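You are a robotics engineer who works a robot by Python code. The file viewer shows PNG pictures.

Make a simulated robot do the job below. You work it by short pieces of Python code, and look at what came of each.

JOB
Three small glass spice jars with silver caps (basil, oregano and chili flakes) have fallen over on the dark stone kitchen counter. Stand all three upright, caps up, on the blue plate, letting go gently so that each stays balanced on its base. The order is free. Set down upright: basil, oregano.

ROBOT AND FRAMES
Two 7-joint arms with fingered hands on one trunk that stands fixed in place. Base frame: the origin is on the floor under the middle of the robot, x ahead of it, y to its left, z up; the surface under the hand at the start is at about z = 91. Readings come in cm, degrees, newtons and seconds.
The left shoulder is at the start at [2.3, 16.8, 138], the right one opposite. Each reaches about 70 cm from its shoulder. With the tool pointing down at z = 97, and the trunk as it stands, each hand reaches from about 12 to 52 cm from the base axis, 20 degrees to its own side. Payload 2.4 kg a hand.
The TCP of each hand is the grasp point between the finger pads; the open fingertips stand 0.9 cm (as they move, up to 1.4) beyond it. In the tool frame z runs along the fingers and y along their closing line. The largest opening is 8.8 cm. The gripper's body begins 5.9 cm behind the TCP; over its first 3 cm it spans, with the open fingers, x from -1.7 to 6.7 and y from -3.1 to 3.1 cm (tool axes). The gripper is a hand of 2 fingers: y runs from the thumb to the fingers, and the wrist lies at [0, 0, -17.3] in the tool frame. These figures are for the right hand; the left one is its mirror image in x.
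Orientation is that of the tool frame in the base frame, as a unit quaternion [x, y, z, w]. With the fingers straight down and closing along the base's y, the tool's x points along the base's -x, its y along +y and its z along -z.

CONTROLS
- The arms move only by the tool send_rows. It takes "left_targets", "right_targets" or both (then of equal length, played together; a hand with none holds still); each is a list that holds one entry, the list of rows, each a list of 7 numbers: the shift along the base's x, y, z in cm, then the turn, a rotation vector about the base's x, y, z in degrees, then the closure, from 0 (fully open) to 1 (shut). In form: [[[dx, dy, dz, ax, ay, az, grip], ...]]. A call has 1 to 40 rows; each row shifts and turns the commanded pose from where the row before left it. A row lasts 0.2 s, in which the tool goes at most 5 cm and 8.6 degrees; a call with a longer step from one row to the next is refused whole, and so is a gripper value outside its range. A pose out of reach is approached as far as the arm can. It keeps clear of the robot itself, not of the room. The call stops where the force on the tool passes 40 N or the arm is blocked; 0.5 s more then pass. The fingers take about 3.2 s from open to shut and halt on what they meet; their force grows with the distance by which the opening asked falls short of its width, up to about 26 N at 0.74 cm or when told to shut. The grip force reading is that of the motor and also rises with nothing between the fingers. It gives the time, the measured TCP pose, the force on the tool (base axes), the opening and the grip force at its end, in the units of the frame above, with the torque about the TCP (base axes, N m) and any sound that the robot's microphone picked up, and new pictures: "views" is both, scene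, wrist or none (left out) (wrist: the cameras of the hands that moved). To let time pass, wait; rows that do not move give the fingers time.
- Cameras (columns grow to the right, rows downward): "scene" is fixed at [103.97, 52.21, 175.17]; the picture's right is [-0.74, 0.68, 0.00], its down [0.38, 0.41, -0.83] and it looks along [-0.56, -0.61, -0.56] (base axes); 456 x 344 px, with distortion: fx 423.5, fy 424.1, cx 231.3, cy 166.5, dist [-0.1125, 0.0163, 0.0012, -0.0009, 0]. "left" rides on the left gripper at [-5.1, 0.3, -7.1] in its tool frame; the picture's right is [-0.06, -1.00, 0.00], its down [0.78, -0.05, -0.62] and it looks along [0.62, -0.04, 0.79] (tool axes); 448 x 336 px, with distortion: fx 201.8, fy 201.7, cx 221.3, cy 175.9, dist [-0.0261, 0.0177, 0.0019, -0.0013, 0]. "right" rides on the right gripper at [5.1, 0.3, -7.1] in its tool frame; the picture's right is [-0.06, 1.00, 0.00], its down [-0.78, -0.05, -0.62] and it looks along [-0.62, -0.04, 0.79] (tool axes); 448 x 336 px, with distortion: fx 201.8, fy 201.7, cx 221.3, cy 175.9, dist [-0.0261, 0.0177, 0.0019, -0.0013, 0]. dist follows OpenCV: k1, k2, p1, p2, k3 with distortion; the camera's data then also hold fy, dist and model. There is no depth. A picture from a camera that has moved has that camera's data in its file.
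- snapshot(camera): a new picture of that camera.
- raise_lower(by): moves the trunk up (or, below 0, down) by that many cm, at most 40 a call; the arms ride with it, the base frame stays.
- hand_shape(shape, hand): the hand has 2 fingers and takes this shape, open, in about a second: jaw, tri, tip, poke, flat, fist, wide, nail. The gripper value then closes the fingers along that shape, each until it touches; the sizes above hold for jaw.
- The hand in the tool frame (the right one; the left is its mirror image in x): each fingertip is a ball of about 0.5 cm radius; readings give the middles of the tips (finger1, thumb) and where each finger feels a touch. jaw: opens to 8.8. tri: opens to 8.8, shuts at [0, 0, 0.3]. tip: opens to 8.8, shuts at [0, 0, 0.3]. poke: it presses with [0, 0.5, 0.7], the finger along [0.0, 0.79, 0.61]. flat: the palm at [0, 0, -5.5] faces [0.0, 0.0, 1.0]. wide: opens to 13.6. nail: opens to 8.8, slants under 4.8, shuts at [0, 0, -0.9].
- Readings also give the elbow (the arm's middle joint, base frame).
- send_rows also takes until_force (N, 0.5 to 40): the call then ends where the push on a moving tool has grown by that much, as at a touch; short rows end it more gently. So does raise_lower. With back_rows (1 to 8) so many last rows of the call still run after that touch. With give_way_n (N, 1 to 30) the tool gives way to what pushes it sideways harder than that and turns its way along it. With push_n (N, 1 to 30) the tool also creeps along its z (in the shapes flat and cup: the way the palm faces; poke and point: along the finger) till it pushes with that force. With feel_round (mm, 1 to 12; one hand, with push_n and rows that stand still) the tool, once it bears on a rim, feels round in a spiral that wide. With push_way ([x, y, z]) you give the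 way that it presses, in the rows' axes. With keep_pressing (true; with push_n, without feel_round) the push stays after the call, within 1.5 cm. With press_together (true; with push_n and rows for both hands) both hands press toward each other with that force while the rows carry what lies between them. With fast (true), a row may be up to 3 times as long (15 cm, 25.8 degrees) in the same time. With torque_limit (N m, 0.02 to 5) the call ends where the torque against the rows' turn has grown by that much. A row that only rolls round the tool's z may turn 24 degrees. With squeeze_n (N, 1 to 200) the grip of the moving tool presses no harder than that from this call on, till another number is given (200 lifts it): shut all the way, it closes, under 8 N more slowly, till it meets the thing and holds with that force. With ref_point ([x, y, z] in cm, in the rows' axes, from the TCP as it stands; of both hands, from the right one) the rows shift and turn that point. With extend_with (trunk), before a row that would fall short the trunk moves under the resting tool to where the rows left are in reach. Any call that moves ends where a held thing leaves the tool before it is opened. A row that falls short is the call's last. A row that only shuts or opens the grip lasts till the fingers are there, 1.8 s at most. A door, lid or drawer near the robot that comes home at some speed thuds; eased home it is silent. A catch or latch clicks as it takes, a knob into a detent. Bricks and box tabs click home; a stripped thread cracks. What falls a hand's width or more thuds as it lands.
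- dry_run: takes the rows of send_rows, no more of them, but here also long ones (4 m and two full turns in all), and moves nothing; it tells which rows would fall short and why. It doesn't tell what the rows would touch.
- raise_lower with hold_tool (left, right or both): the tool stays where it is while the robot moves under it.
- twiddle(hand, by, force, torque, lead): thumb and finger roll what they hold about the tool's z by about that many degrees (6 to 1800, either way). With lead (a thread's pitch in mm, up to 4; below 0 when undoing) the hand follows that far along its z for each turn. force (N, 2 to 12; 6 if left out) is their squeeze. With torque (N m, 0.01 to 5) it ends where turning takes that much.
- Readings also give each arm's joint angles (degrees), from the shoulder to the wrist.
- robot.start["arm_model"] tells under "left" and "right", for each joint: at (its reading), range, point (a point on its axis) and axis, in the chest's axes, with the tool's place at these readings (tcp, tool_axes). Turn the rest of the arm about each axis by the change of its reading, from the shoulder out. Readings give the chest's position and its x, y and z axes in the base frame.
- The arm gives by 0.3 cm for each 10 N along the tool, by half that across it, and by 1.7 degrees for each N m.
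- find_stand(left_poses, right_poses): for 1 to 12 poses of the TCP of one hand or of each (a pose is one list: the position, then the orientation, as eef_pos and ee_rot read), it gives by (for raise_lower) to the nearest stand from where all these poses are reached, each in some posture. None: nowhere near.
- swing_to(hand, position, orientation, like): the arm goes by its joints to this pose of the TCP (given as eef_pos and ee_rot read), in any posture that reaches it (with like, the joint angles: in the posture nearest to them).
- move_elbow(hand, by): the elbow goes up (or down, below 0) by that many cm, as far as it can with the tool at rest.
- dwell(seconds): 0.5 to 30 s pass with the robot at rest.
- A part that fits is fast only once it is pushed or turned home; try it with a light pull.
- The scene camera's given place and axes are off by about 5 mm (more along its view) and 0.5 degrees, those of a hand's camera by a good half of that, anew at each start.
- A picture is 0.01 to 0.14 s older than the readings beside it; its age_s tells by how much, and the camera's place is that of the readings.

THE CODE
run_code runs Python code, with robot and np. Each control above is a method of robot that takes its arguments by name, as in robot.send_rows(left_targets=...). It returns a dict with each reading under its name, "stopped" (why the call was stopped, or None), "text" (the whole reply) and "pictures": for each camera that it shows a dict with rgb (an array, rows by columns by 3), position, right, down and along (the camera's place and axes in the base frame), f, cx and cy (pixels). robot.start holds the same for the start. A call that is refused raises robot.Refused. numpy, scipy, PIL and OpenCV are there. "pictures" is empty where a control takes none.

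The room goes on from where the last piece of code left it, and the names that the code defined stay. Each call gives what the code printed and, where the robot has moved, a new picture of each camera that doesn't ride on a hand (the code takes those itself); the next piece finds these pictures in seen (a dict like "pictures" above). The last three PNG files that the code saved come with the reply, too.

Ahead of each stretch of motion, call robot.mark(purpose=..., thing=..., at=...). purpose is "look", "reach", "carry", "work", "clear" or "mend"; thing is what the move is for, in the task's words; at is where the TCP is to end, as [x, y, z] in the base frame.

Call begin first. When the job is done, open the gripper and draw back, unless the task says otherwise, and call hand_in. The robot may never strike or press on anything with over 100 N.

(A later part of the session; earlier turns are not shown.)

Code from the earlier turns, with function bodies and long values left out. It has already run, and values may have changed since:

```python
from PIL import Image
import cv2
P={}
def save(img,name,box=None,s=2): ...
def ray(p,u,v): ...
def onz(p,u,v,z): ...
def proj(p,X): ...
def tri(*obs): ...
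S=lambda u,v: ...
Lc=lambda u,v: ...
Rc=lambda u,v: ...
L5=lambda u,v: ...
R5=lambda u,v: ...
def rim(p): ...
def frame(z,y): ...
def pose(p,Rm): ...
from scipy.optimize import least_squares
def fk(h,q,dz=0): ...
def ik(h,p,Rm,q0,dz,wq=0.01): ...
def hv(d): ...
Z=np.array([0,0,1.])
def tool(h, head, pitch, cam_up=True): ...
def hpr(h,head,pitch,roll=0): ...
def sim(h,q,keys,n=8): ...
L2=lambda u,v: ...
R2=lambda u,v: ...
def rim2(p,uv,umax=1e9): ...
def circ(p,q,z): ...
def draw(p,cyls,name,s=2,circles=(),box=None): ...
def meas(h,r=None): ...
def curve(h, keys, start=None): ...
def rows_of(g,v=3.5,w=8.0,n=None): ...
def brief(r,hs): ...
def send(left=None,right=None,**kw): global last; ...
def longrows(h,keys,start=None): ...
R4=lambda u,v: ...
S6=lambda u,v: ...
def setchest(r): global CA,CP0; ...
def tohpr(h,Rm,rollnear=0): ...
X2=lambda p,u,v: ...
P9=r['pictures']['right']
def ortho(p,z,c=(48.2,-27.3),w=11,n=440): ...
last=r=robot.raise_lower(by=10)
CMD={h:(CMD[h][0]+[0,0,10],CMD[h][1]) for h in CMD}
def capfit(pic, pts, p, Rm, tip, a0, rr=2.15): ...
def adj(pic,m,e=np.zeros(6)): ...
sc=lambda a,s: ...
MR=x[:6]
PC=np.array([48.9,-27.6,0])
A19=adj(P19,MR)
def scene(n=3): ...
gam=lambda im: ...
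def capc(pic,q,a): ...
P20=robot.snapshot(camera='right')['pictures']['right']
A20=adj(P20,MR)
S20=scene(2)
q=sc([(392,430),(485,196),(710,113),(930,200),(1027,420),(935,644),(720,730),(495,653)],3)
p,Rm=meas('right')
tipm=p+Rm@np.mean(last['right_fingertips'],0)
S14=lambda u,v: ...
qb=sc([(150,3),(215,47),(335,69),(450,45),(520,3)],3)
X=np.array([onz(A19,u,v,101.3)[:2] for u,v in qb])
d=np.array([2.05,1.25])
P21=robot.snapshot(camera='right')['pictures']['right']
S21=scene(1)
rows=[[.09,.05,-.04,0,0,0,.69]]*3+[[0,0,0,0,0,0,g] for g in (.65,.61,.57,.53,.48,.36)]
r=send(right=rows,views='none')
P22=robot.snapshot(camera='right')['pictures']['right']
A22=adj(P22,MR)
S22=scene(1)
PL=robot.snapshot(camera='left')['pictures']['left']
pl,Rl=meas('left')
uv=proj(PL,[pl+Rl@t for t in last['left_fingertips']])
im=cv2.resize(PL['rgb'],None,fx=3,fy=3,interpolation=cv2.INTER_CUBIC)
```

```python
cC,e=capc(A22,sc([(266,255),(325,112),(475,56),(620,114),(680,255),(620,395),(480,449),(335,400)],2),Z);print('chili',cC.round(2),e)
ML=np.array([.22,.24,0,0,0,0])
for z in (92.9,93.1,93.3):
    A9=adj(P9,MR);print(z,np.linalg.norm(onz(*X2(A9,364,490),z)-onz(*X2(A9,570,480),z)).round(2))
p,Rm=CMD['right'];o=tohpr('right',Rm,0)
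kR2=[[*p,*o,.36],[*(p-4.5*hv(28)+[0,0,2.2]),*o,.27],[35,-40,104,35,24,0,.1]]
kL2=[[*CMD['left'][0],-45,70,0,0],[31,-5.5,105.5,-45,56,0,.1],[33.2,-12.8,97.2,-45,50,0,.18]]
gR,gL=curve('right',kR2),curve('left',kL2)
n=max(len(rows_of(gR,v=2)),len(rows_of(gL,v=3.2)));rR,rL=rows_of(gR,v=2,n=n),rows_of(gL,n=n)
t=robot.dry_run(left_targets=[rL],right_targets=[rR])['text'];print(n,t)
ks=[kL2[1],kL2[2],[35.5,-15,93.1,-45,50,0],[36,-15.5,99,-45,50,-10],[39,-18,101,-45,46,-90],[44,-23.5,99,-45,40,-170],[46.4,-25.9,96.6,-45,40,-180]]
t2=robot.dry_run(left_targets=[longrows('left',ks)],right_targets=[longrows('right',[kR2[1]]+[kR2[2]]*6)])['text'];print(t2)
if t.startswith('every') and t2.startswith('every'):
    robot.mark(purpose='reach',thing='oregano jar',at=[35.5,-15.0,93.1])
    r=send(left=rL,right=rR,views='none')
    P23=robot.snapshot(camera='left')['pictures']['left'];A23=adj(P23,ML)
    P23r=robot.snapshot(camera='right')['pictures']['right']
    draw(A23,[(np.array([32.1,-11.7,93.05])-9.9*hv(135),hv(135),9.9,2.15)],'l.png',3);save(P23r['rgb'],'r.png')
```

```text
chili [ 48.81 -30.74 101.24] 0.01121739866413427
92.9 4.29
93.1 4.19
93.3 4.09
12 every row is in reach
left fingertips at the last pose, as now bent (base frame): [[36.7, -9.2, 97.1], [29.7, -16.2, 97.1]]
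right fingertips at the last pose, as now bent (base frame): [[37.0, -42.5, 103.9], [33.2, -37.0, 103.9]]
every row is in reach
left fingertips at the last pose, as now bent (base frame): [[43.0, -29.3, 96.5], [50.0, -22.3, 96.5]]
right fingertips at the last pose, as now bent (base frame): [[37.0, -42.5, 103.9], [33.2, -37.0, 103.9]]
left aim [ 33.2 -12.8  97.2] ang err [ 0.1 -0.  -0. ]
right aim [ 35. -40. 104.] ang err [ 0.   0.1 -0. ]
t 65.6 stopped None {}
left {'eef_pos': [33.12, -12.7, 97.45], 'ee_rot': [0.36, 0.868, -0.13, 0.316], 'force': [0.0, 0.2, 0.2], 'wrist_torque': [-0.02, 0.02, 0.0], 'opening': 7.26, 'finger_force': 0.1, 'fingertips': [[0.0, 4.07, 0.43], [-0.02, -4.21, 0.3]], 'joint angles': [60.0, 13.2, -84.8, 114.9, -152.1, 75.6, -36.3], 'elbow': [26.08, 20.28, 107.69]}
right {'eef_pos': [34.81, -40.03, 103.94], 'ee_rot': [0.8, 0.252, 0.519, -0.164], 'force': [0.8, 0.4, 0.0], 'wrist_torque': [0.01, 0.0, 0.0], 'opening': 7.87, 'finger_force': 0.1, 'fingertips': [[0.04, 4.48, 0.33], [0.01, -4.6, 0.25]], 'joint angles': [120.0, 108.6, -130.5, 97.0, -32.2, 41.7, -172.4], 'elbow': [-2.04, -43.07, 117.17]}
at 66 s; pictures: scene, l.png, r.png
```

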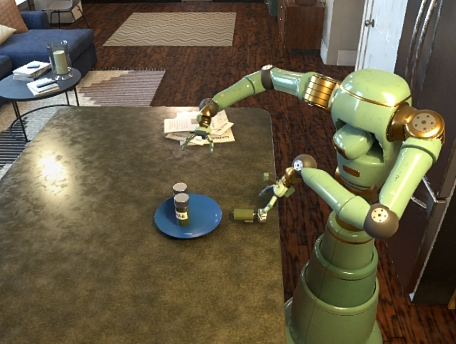

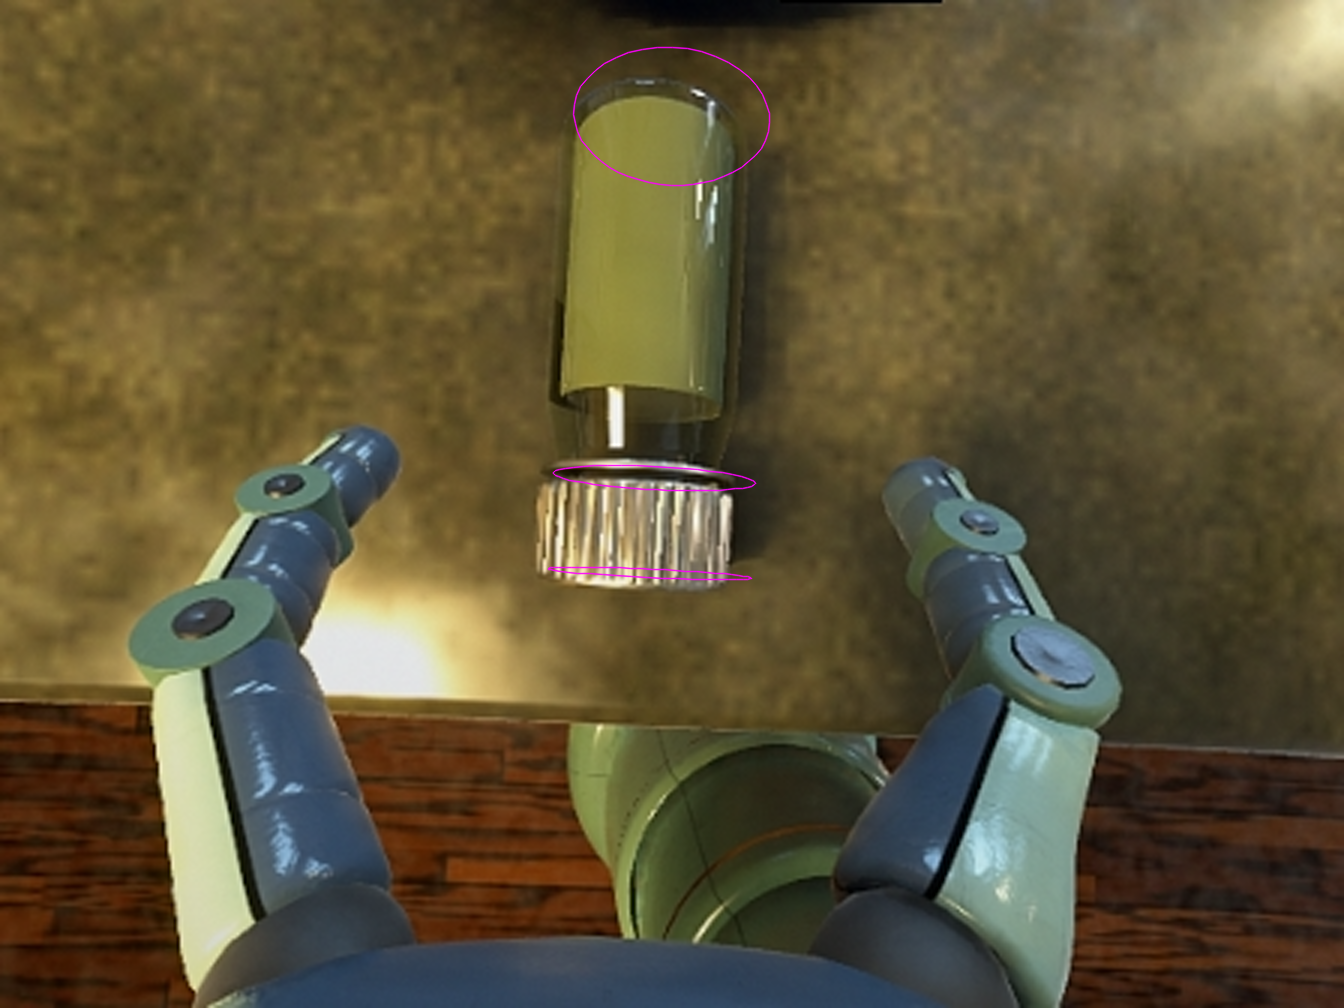

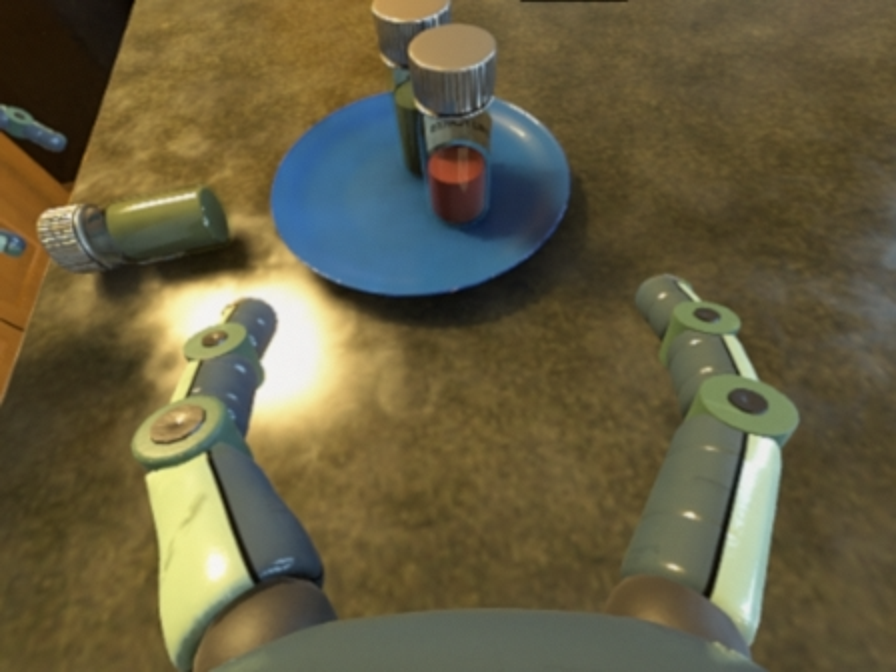

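```python
X3=lambda p,u,v:(p,(u+.5)/3-.5,(v+.5)/3-.5)
A23r=adj(P23r,MR);pl,Rl=meas('left');tl=[pl+Rl@t for t in last['left_fingertips']]
print((proj(A23r,tl)+.5)*2-.5)
print('cap',tri(X3(A23,635,536),X2(A23r,68,238)),'base',tri(X3(A23,652,152),X2(A23r,214,214)))
for z in (92.7,93):
    ct=(onz(*X3(A23,537,573),z)+onz(*X3(A23,729,583),z))/2;cb=(onz(*X3(A23,573,150),z)+onz(*X3(A23,732,158),z))/2
    print(ct.round(2),cb.round(2),np.degrees(np.arctan2(*(ct-cb)[1::-1])).round(1),np.linalg.norm(ct-cb).round(2))
ct=(onz(*X3(A23,537,573),92.85)+onz(*X3(A23,729,583),92.85))/2
tgt=ct-4.55*hv(135);tgt[2]=93.0;print(tgt)
kA=[*(tgt+CMD['left'][0]-pl),-45,50,0,.3]
r=send(left=rows_of(curve('left',[kL2[2],kA]),v=1.8),views='none')
P24=robot.snapshot(camera='left')['pictures']['left'];A24=adj(P24,ML);P24r=robot.snapshot(camera='right')['pictures']['right']
save(P24['rgb'],'l.png',s=2);save(P24r['rgb'],'r.png',(0,50,150,170),6)
```

```text
[[ 51.71078819 143.4023396 ]
 [  5.75585193 244.69684423]]
cap (array([ 32.68, -11.98,  93.63]), [0.2, 0.2]) base (array([ 38.98, -17.98,  93.07]), [0.03, 0.03])
[ 32.23 -11.34  92.7 ] [ 39.07 -18.14  92.7 ] 135.2 9.64
[ 32.24 -11.35  93.  ] [ 38.93 -18.    93.  ] 135.2 9.42
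[ 35.45653678 -14.56502399  93.        ]
left aim [ 35.54 -14.67  92.75] ang err [ 0.1 -0.2  0.1]
t 67.1 stopped None {}
left {'eef_pos': [35.51, -14.48, 92.83], 'ee_rot': [0.359, 0.868, -0.129, 0.317], 'force': [1.2, 0.2, -0.8], 'wrist_torque': [0.02, 0.01, 0.03], 'opening': 5.94, 'finger_force': 0.0, 'fingertips': [[0.02, 3.65, 0.27], [0.05, -3.53, 0.25]], 'joint angles': [57.2, 9.6, -87.3, 101.9, -155.1, 66.1, -39.0], 'elbow': [25.49, 18.51, 106.78]}
at 67 s; pictures: scene, l.png, r.png
```

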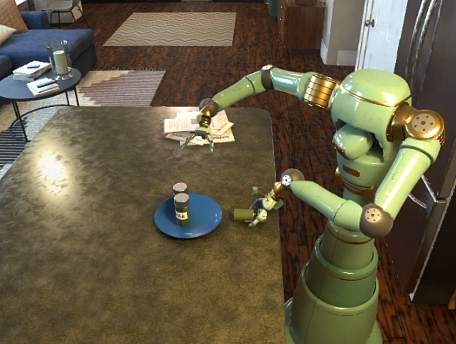

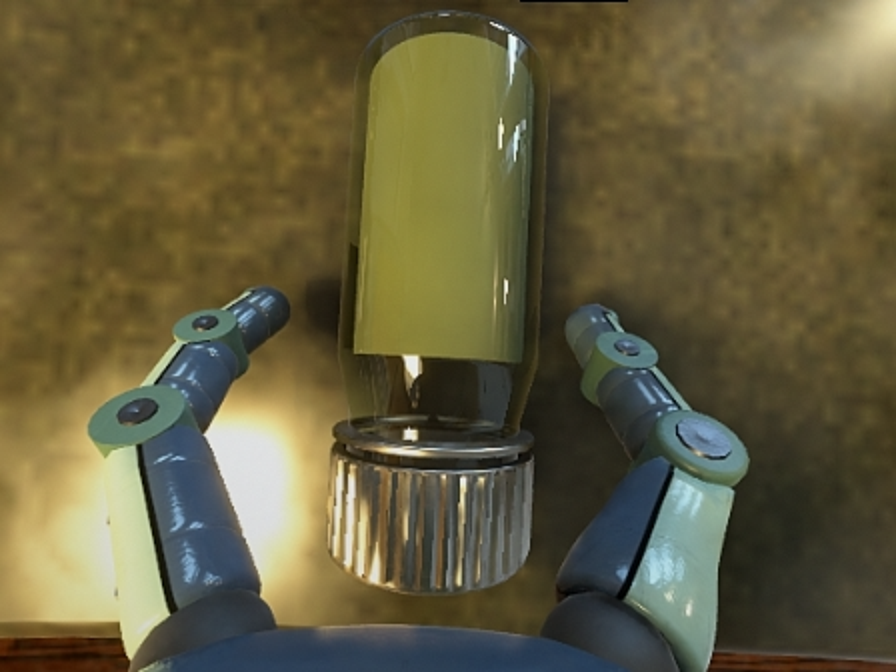

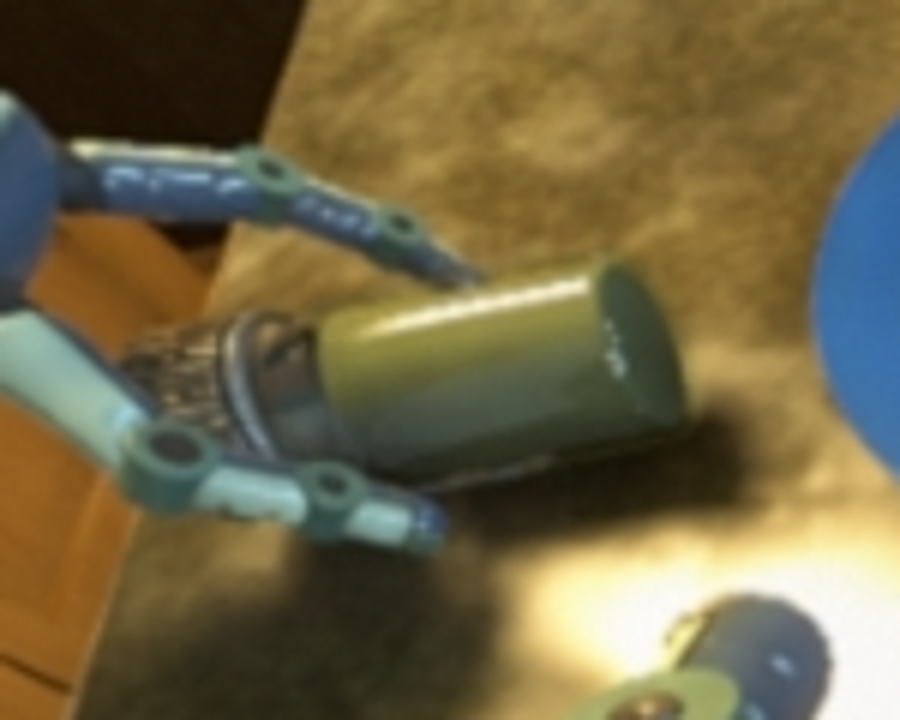

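```python
d=.25*hv(-135)+[0,0,.27]
rows=[[*map(float,d/2),0,0,0,.35],[*map(float,d/2),0,0,0,.4],[0,0,0,0,0,0,.70]]
r=send(left=rows,views='none',squeeze_n=12)
P25=robot.snapshot(camera='left')['pictures']['left'];A25=adj(P25,ML);save(P25['rgb'],'l.png',s=2)
```

```text
left aim [ 35.36 -14.84  93.02] ang err [ 0.1 -0.2  0.1]
t 68.6 stopped None {'left_touch': [[-0.01, 1.65, 0.33], [-0.01, -2.02, 0.3]]}
left {'eef_pos': [35.27, -14.66, 93.16], 'ee_rot': [0.359, 0.868, -0.129, 0.317], 'force': [0.6, -0.3, 0.1], 'wrist_torque': [-0.01, 0.03, 0.02], 'opening': 3.27, 'finger_force': 12.4, 'fingertips': [[-0.02, 1.98, 0.27], [0.04, -2.27, 0.27]], 'touch': [[-0.01, 1.65, 0.33], [-0.01, -2.02, 0.3]], 'joint angles': [57.2, 9.2, -87.3, 102.3, -155.2, 66.9, -38.6], 'elbow': [25.31, 18.32, 106.28]}
at 69 s; pictures: scene, l.png
```

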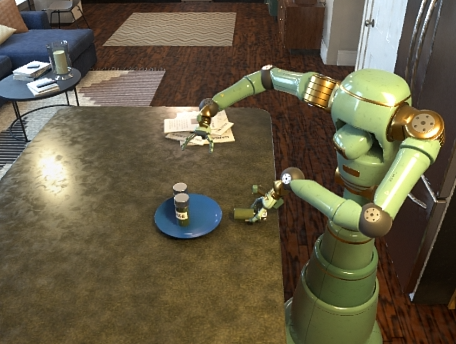

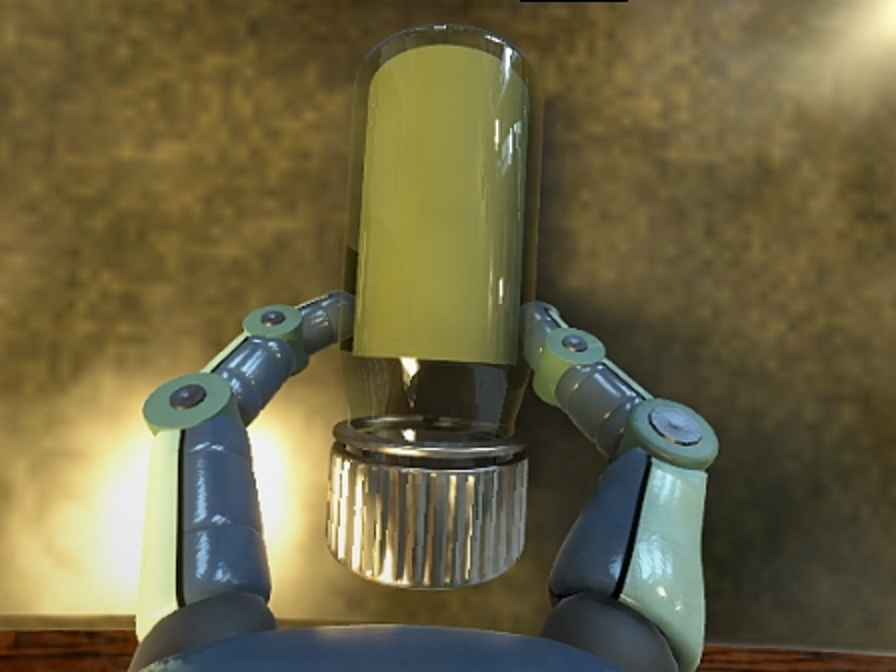

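```python
p,Rm=meas('left');print(onz(*X2(A25,447,25),95.0),(onz(*X2(A25,329,535),93.1)+onz(*X2(A25,524,547),93.1))/2)
tipA=np.mean(last['left_fingertips'],0)+Rm.T@Z*.15;aT=Rm.T@hv(135.2);bT=tipA-aT*5.1
R7=hpr('left',-43,40,-180);print(R7@aT,R7@bT)
TA=np.array([46.1,-26.0,91.4]);pA=TA-R7@bT;print(pA)
kA=[*CMD['left'][0],-45,50,0,.7];kE=[*(pA-1.3*hv(-35)+[0,0,1.4]),-43,40,-180,.7]
g=curve('left',[kA,[35.7,-15.2,96.8,-45,50,-6,.7],[38.6,-18.3,100.7,-45,46,-72,.7],[43,-23.1,99.9,-44,41,-158,.7],kE])
rows=rows_of(g,v=2.5,w=8.3)
for s in np.linspace(0,1,12):
    pp,RR,_=g(s);a=RR@aT;ax=pp+RR@bT+np.outer(np.linspace(0,10,11),a)
    print(round(s,2),(ax[:,2].min()-2.2*np.sqrt(1-a[2]**2)).round(1),np.linalg.norm(ax[0,:2]-PC[:2]).round(1),[np.linalg.norm(ax[:,:2]-b,axis=1).min().round(1) for b in ([51.5,-26.25],[48.8,-30.7])])
t=robot.dry_run(left_targets=[rows])['text'];print(len(rows),t)
if t.startswith('every'):
    robot.mark(purpose='carry',thing='oregano jar',at=[float(x) for x in pA.round(1)])
    r=send(left=rows,views='none')
    P26=robot.snapshot(camera='left')['pictures']['left'];A26=adj(P26,ML);A26r=adj(robot.snapshot(camera='right')['pictures']['right'],MR)
    p,Rm=meas('left');J=[([51.5,-26.25,91.4],Z,9.9,2.1),([48.8,-30.7,91.4],Z,9.9,2.1),(p+Rm@bT,Rm@aT,9.9,2.1)]
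    Image.fromarray(np.hstack([P25['rgb'],P26['rgb']])).resize((1792,672),Image.BICUBIC).save('l.png')
    draw(A26r,J,'r.png',6,[([48.9,-27.55,93.0],10.03)],box=(110,0,300,160))
```

```text
[ 38.83652747 -18.1712542   95.        ] [ 31.93190804 -11.45399035  93.1       ]
[2.55242350e-04 1.26406437e-03 9.99999168e-01] [ 0.1434793   0.05605376 -5.26598868]
[ 45.9565207  -26.05605376  96.66598868]
0.0 90.8 13.3 [np.float64(14.6), np.float64(15.5)]
0.09 95.3 12.5 [np.float64(13.7), np.float64(14.8)]
0.18 96.7 11.8 [np.float64(12.7), np.float64(14.2)]
0.27 97.4 11.3 [np.float64(12.0), np.float64(13.9)]
0.36 97.3 11.1 [np.float64(11.6), np.float64(13.8)]
0.45 96.8 10.8 [np.float64(11.2), np.float64(13.6)]
0.55 96.1 10.5 [np.float64(10.9), np.float64(13.3)]
0.64 95.4 10.0 [np.float64(10.5), np.float64(12.8)]
0.73 94.9 9.3 [np.float64(9.9), np.float64(11.8)]
0.82 94.4 8.1 [np.float64(9.0), np.float64(10.5)]
0.91 94.1 6.6 [np.float64(7.9), np.float64(8.8)]
1.0 92.8 4.5 [np.float64(6.5), np.float64(6.6)]
25 every row is in reach
left fingertips at the last pose, as now bent (base frame): [[43.6, -26.7, 98.0], [46.6, -23.5, 98.0]]
left aim [ 44.89 -25.31  98.07] ang err [-0.   0.2  0.1]
t 74.1 stopped None {'left_touch': [[0.03, 1.7, 0.38], [0.01, -1.99, 0.21]]}
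left {'eef_pos': [44.75, -25.23, 98.26], 'ee_rot': [0.844, -0.331, 0.392, 0.155], 'force': [0.1, 0.1, -2.0], 'wrist_torque': [-0.04, 0.01, -0.06], 'opening': 3.27, 'finger_force': 11.9, 'fingertips': [[-0.02, 1.98, 0.27], [0.04, -2.27, 0.27]], 'touch': [[0.03, 1.7, 0.38], [0.01, -1.99, 0.21]], 'joint angles': [65.2, -13.9, -81.5, 63.0, -152.3, 49.7, 133.6], 'elbow': [26.07, 7.35, 110.51]}
at 74 s; pictures: scene, l.png, r.png
```

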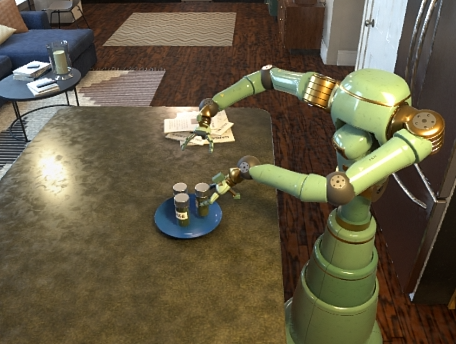

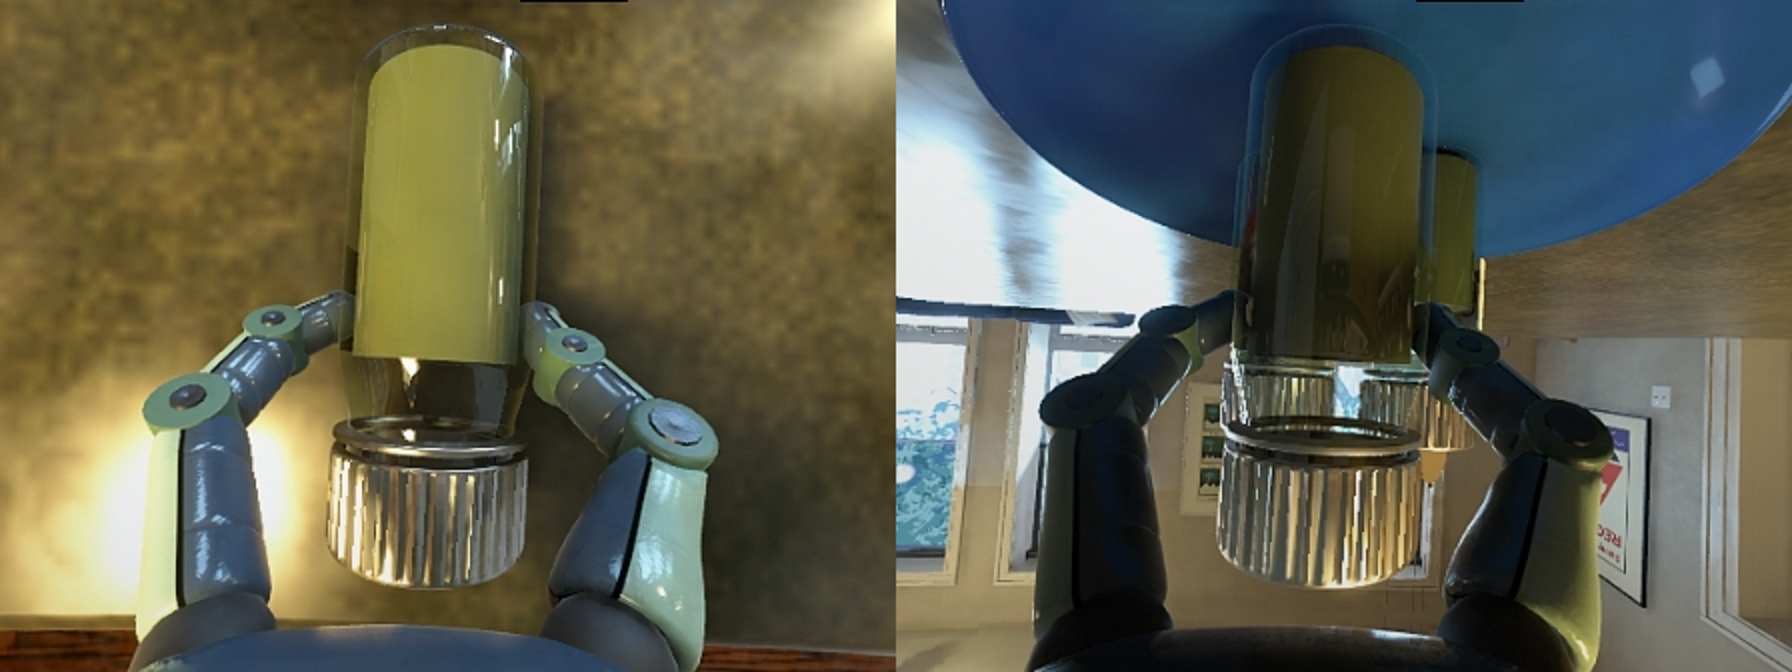

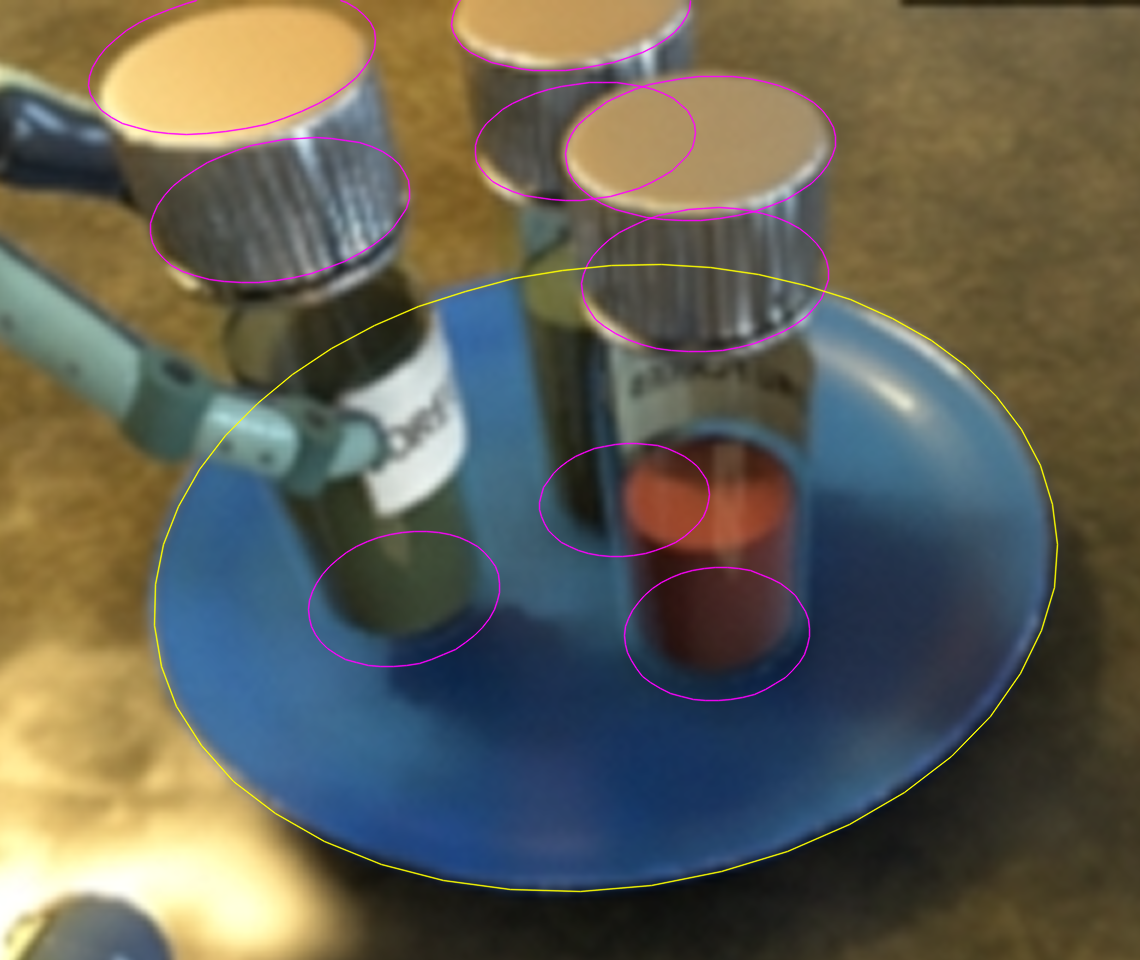

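```python
d=np.array([1.12,-.76])
rows=[[*map(float,d*w),dz,0,0,0,.7] for w,dz in ((.2,-.15),(.3,-.2),(.27,-.2),(.16,-.18),(.07,-.14))]+[[0,0,-.09,0,0,0,.7]]*15
r=send(left=rows,until_force=2,views='none')
P27=robot.snapshot(camera='left')['pictures']['left'];A27r=adj(robot.snapshot(camera='right')['pictures']['right'],MR)
Image.fromarray(np.hstack([P26['rgb'],P27['rgb']])).resize((1344,504),Image.BICUBIC).save('l.png')
p,Rm=meas('left');b=p+Rm@bT;print(b)
draw(A27r,[([b[0],b[1],91.45],Z,9.8,2.08)],'r.png',5,box=(110,0,300,160))
```

```text
left aim [ 46.01 -26.07  95.85] ang err [0.  0.2 0. ]
t 76.9 stopped stopped in row 12 (left hand): the force on the tool changed by as much as was asked; the commanded pose now lies on the row's line, as far along as the tool got {'left_touch': [[0.07, 1.72, 0.29], [0.03, -1.94, 0.21]]}
left {'eef_pos': [46.11, -25.96, 96.91], 'ee_rot': [0.844, -0.332, 0.392, 0.155], 'force': [0.0, 0.5, -0.2], 'wrist_torque': [0.0, 0.01, 0.02], 'opening': 3.27, 'finger_force': 12.0, 'fingertips': [[-0.02, 1.98, 0.27], [0.04, -2.27, 0.27]], 'touch': [[0.07, 1.72, 0.29], [0.03, -1.94, 0.21]], 'joint angles': [67.1, -17.3, -85.3, 54.0, -148.7, 43.6, 133.4], 'elbow': [25.77, 6.22, 111.32]}
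[ 46.23892524 -25.90008411  91.64367743]
at 77 s; pictures: scene, l.png, r.png
```

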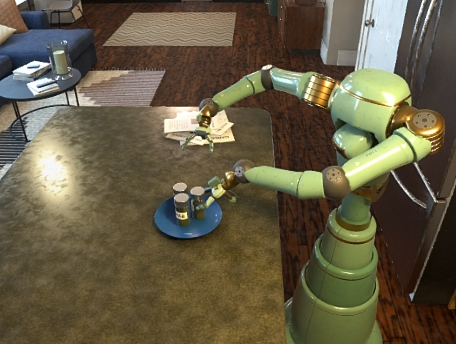

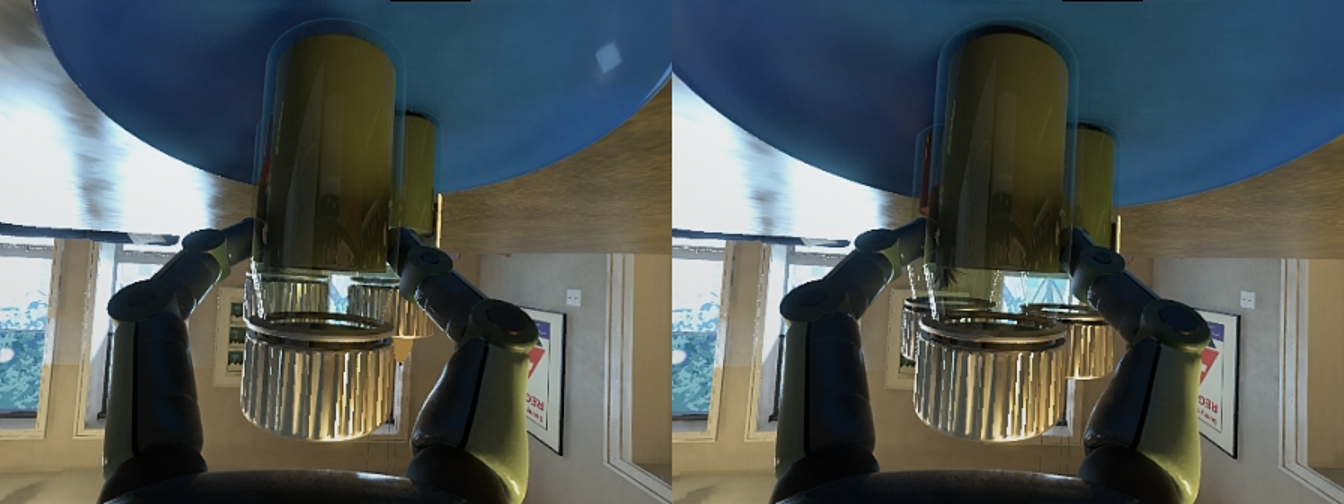

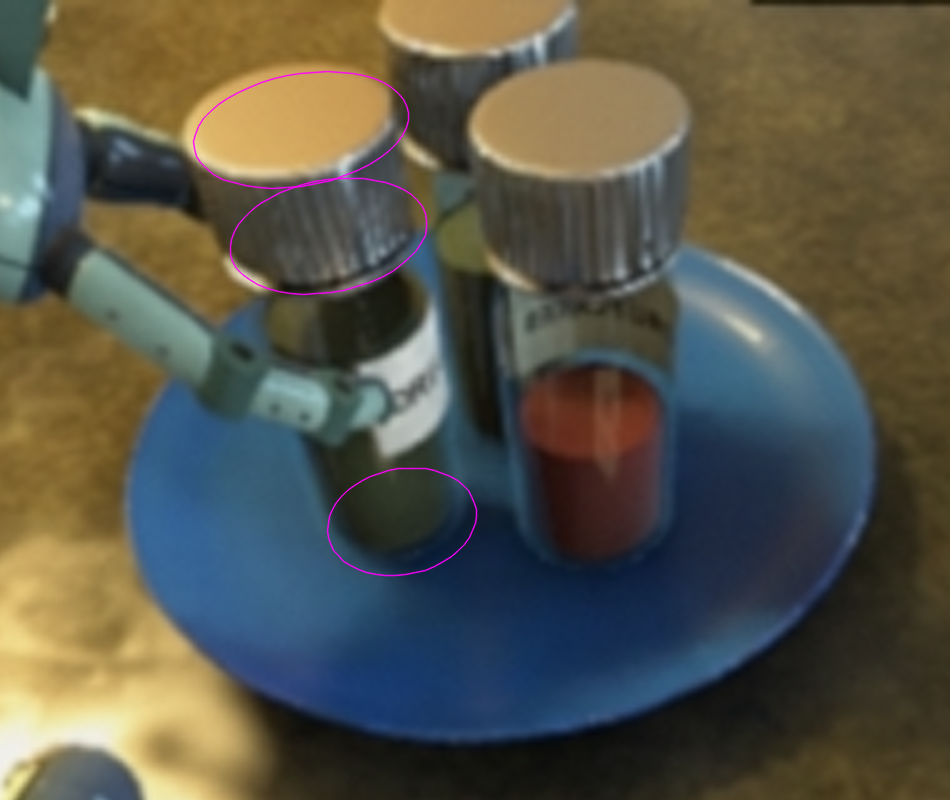

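```python
robot.mark(purpose='clear',thing='oregano jar',at=[35,-15.5,105])
p=CMD['left'][0]
path=rows_of(curve('left',[[*p,-43,40,-180,.33],[*(p-4.5*hv(-43)+[0,0,2.4]),-43,40,-180,.24],[35,-15.5,105,-43,48,-180,.0]]),v=2.2)
op=[[0,0,0,0,0,0,g] for g in (.66,.62,.58,.54,.48,.33)]
t=robot.dry_run(left_targets=[op+path])['text'];print(t)
r=send(left=op,views='none')
if t.startswith('every') and not r.get('left_touch'):
    r=send(left=path,views='none')
F={c:robot.snapshot(camera=c)['pictures'][c] for c in ('left','right')};SF=scene(2)
save(F['left']['rgb'][::-1,::-1],'l.png')
draw(adj(F['right'],MR),[([51.5,-26.25,91.5],Z,9.8,2.08),([48.8,-30.7,91.5],Z,9.8,2.08),([46.25,-25.7,91.5],Z,9.8,2.08)],'r.png',5,box=(110,0,300,160))
Image.fromarray(np.hstack([P['scene']['rgb'][95:290,135:290],SF['rgb'][95:290,135:290]])).resize((1240,780),Image.BICUBIC).save('s.png')
```

```text
every row is in reach
left fingertips at the last pose, as now bent (base frame): [[33.6, -17.0, 104.8], [36.5, -13.8, 104.8]]
left aim [ 46.11 -25.96  96.91] ang err [ 0.1 -0.   0.1]
t 78.9 stopped None {}
left {'eef_pos': [46.12, -25.96, 96.89], 'ee_rot': [0.844, -0.331, 0.392, 0.154], 'force': [-0.2, 0.1, -1.2], 'mean force': [0.01, 0.13, -0.4], 'wrist_torque': [-0.05, -0.02, 0.04], 'opening': 5.69, 'finger_force': 0.1, 'fingertips': [[0.04, 3.42, 0.28], [0.02, -3.54, 0.27]], 'joint angles': [67.1, -17.3, -85.3, 53.9, -148.7, 43.5, 133.3], 'elbow': [25.77, 6.22, 111.32]}
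left aim [ 35.  -15.5 105. ] ang err [-0.2 -0.1  0.1]
t 81.3 stopped None {}
left {'eef_pos': [34.83, -15.44, 105.1], 'ee_rot': [0.869, -0.341, 0.335, 0.132], 'force': [-0.1, 0.3, -0.3], 'wrist_torque': [-0.01, 0.0, 0.03], 'opening': 8.78, 'finger_force': 0.0, 'fingertips': [[-0.02, 5.03, 0.28], [-0.01, -5.0, 0.26]], 'joint angles': [71.0, 6.4, -80.0, 112.8, -143.2, 81.5, 147.3], 'elbow': [28.48, 17.05, 112.5]}
at 81 s; pictures: scene, l.png, r.png, s.png
```

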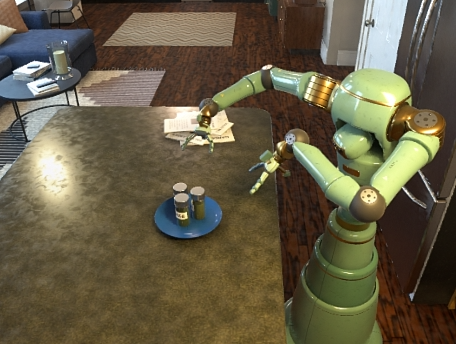

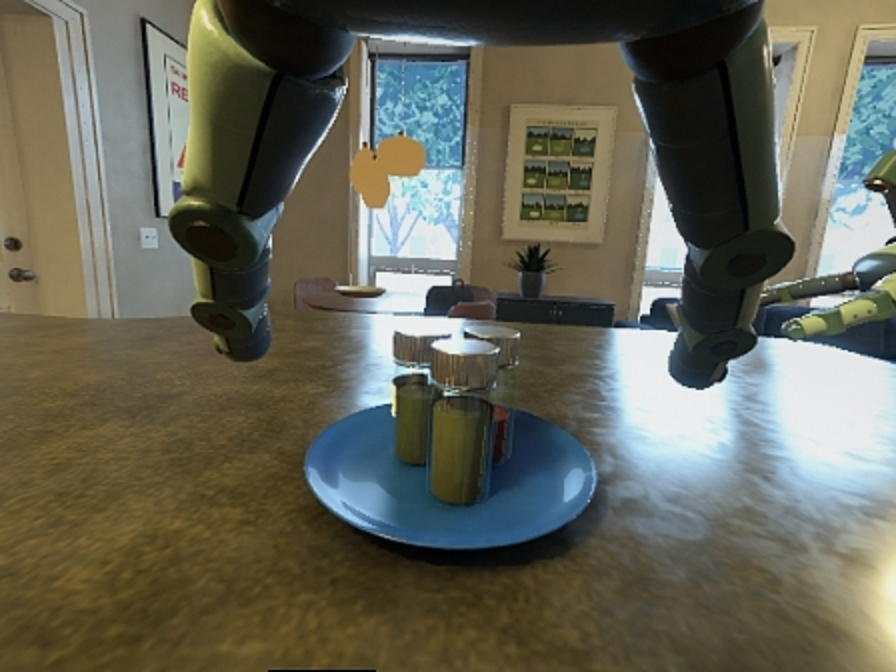

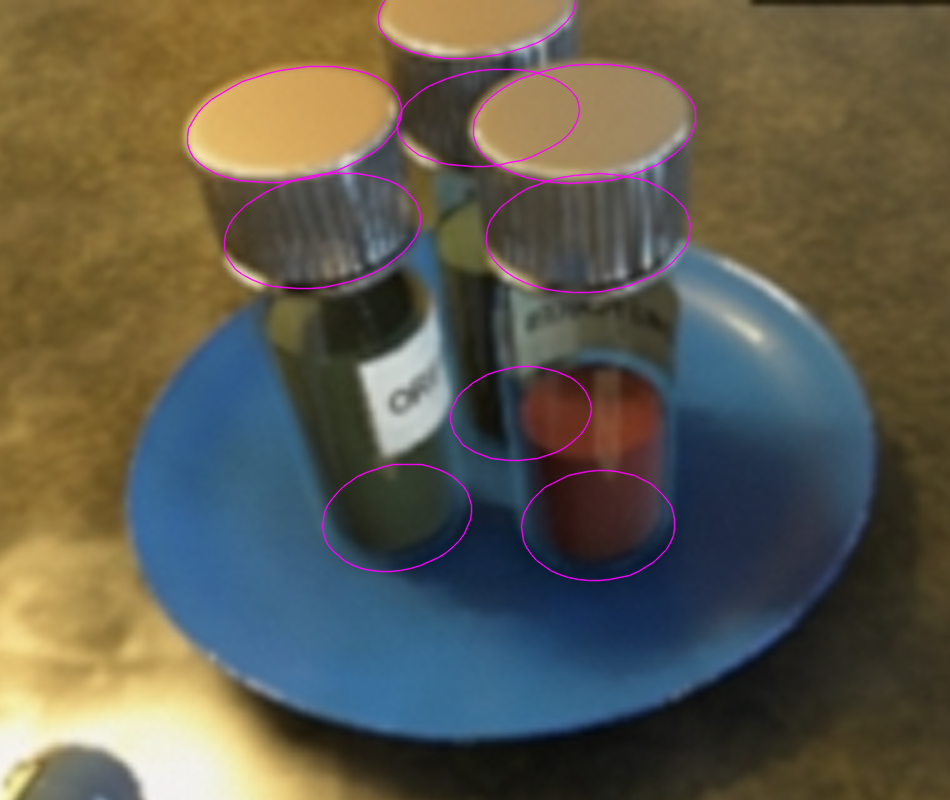

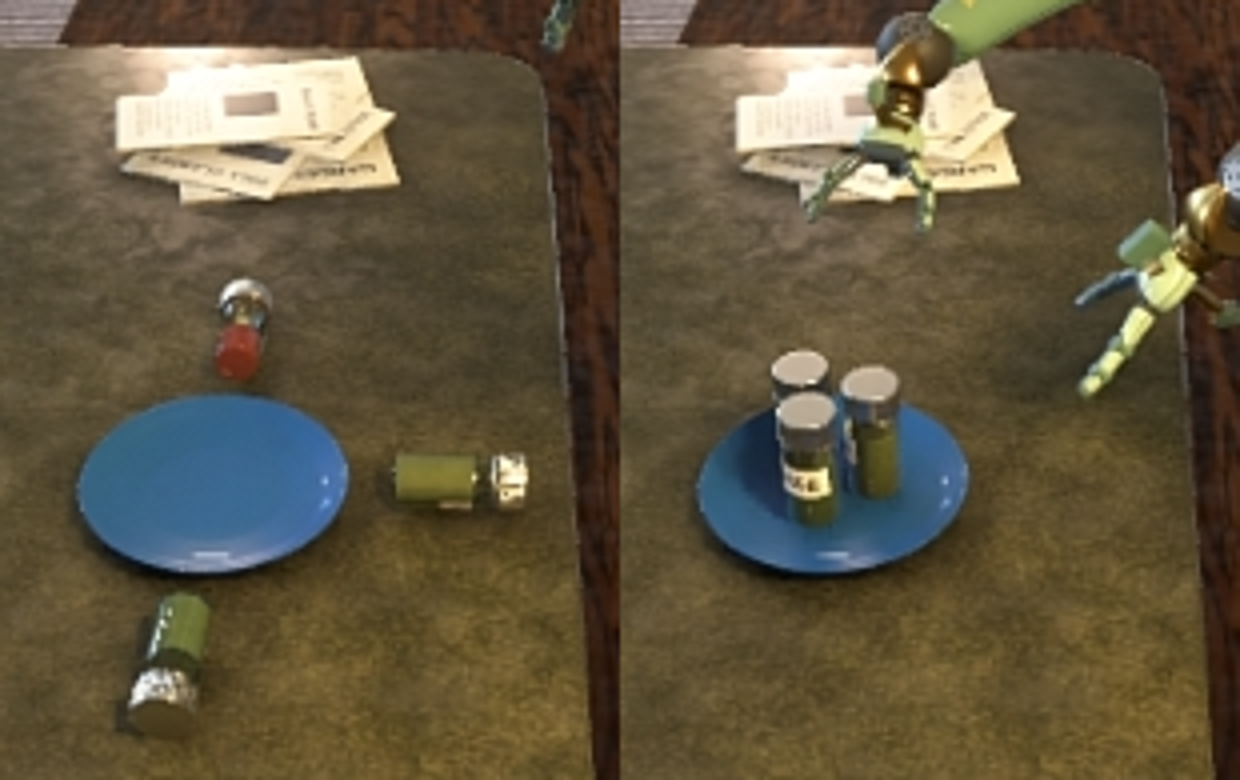

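Request:
hand_in()

```text
Handed in.
```

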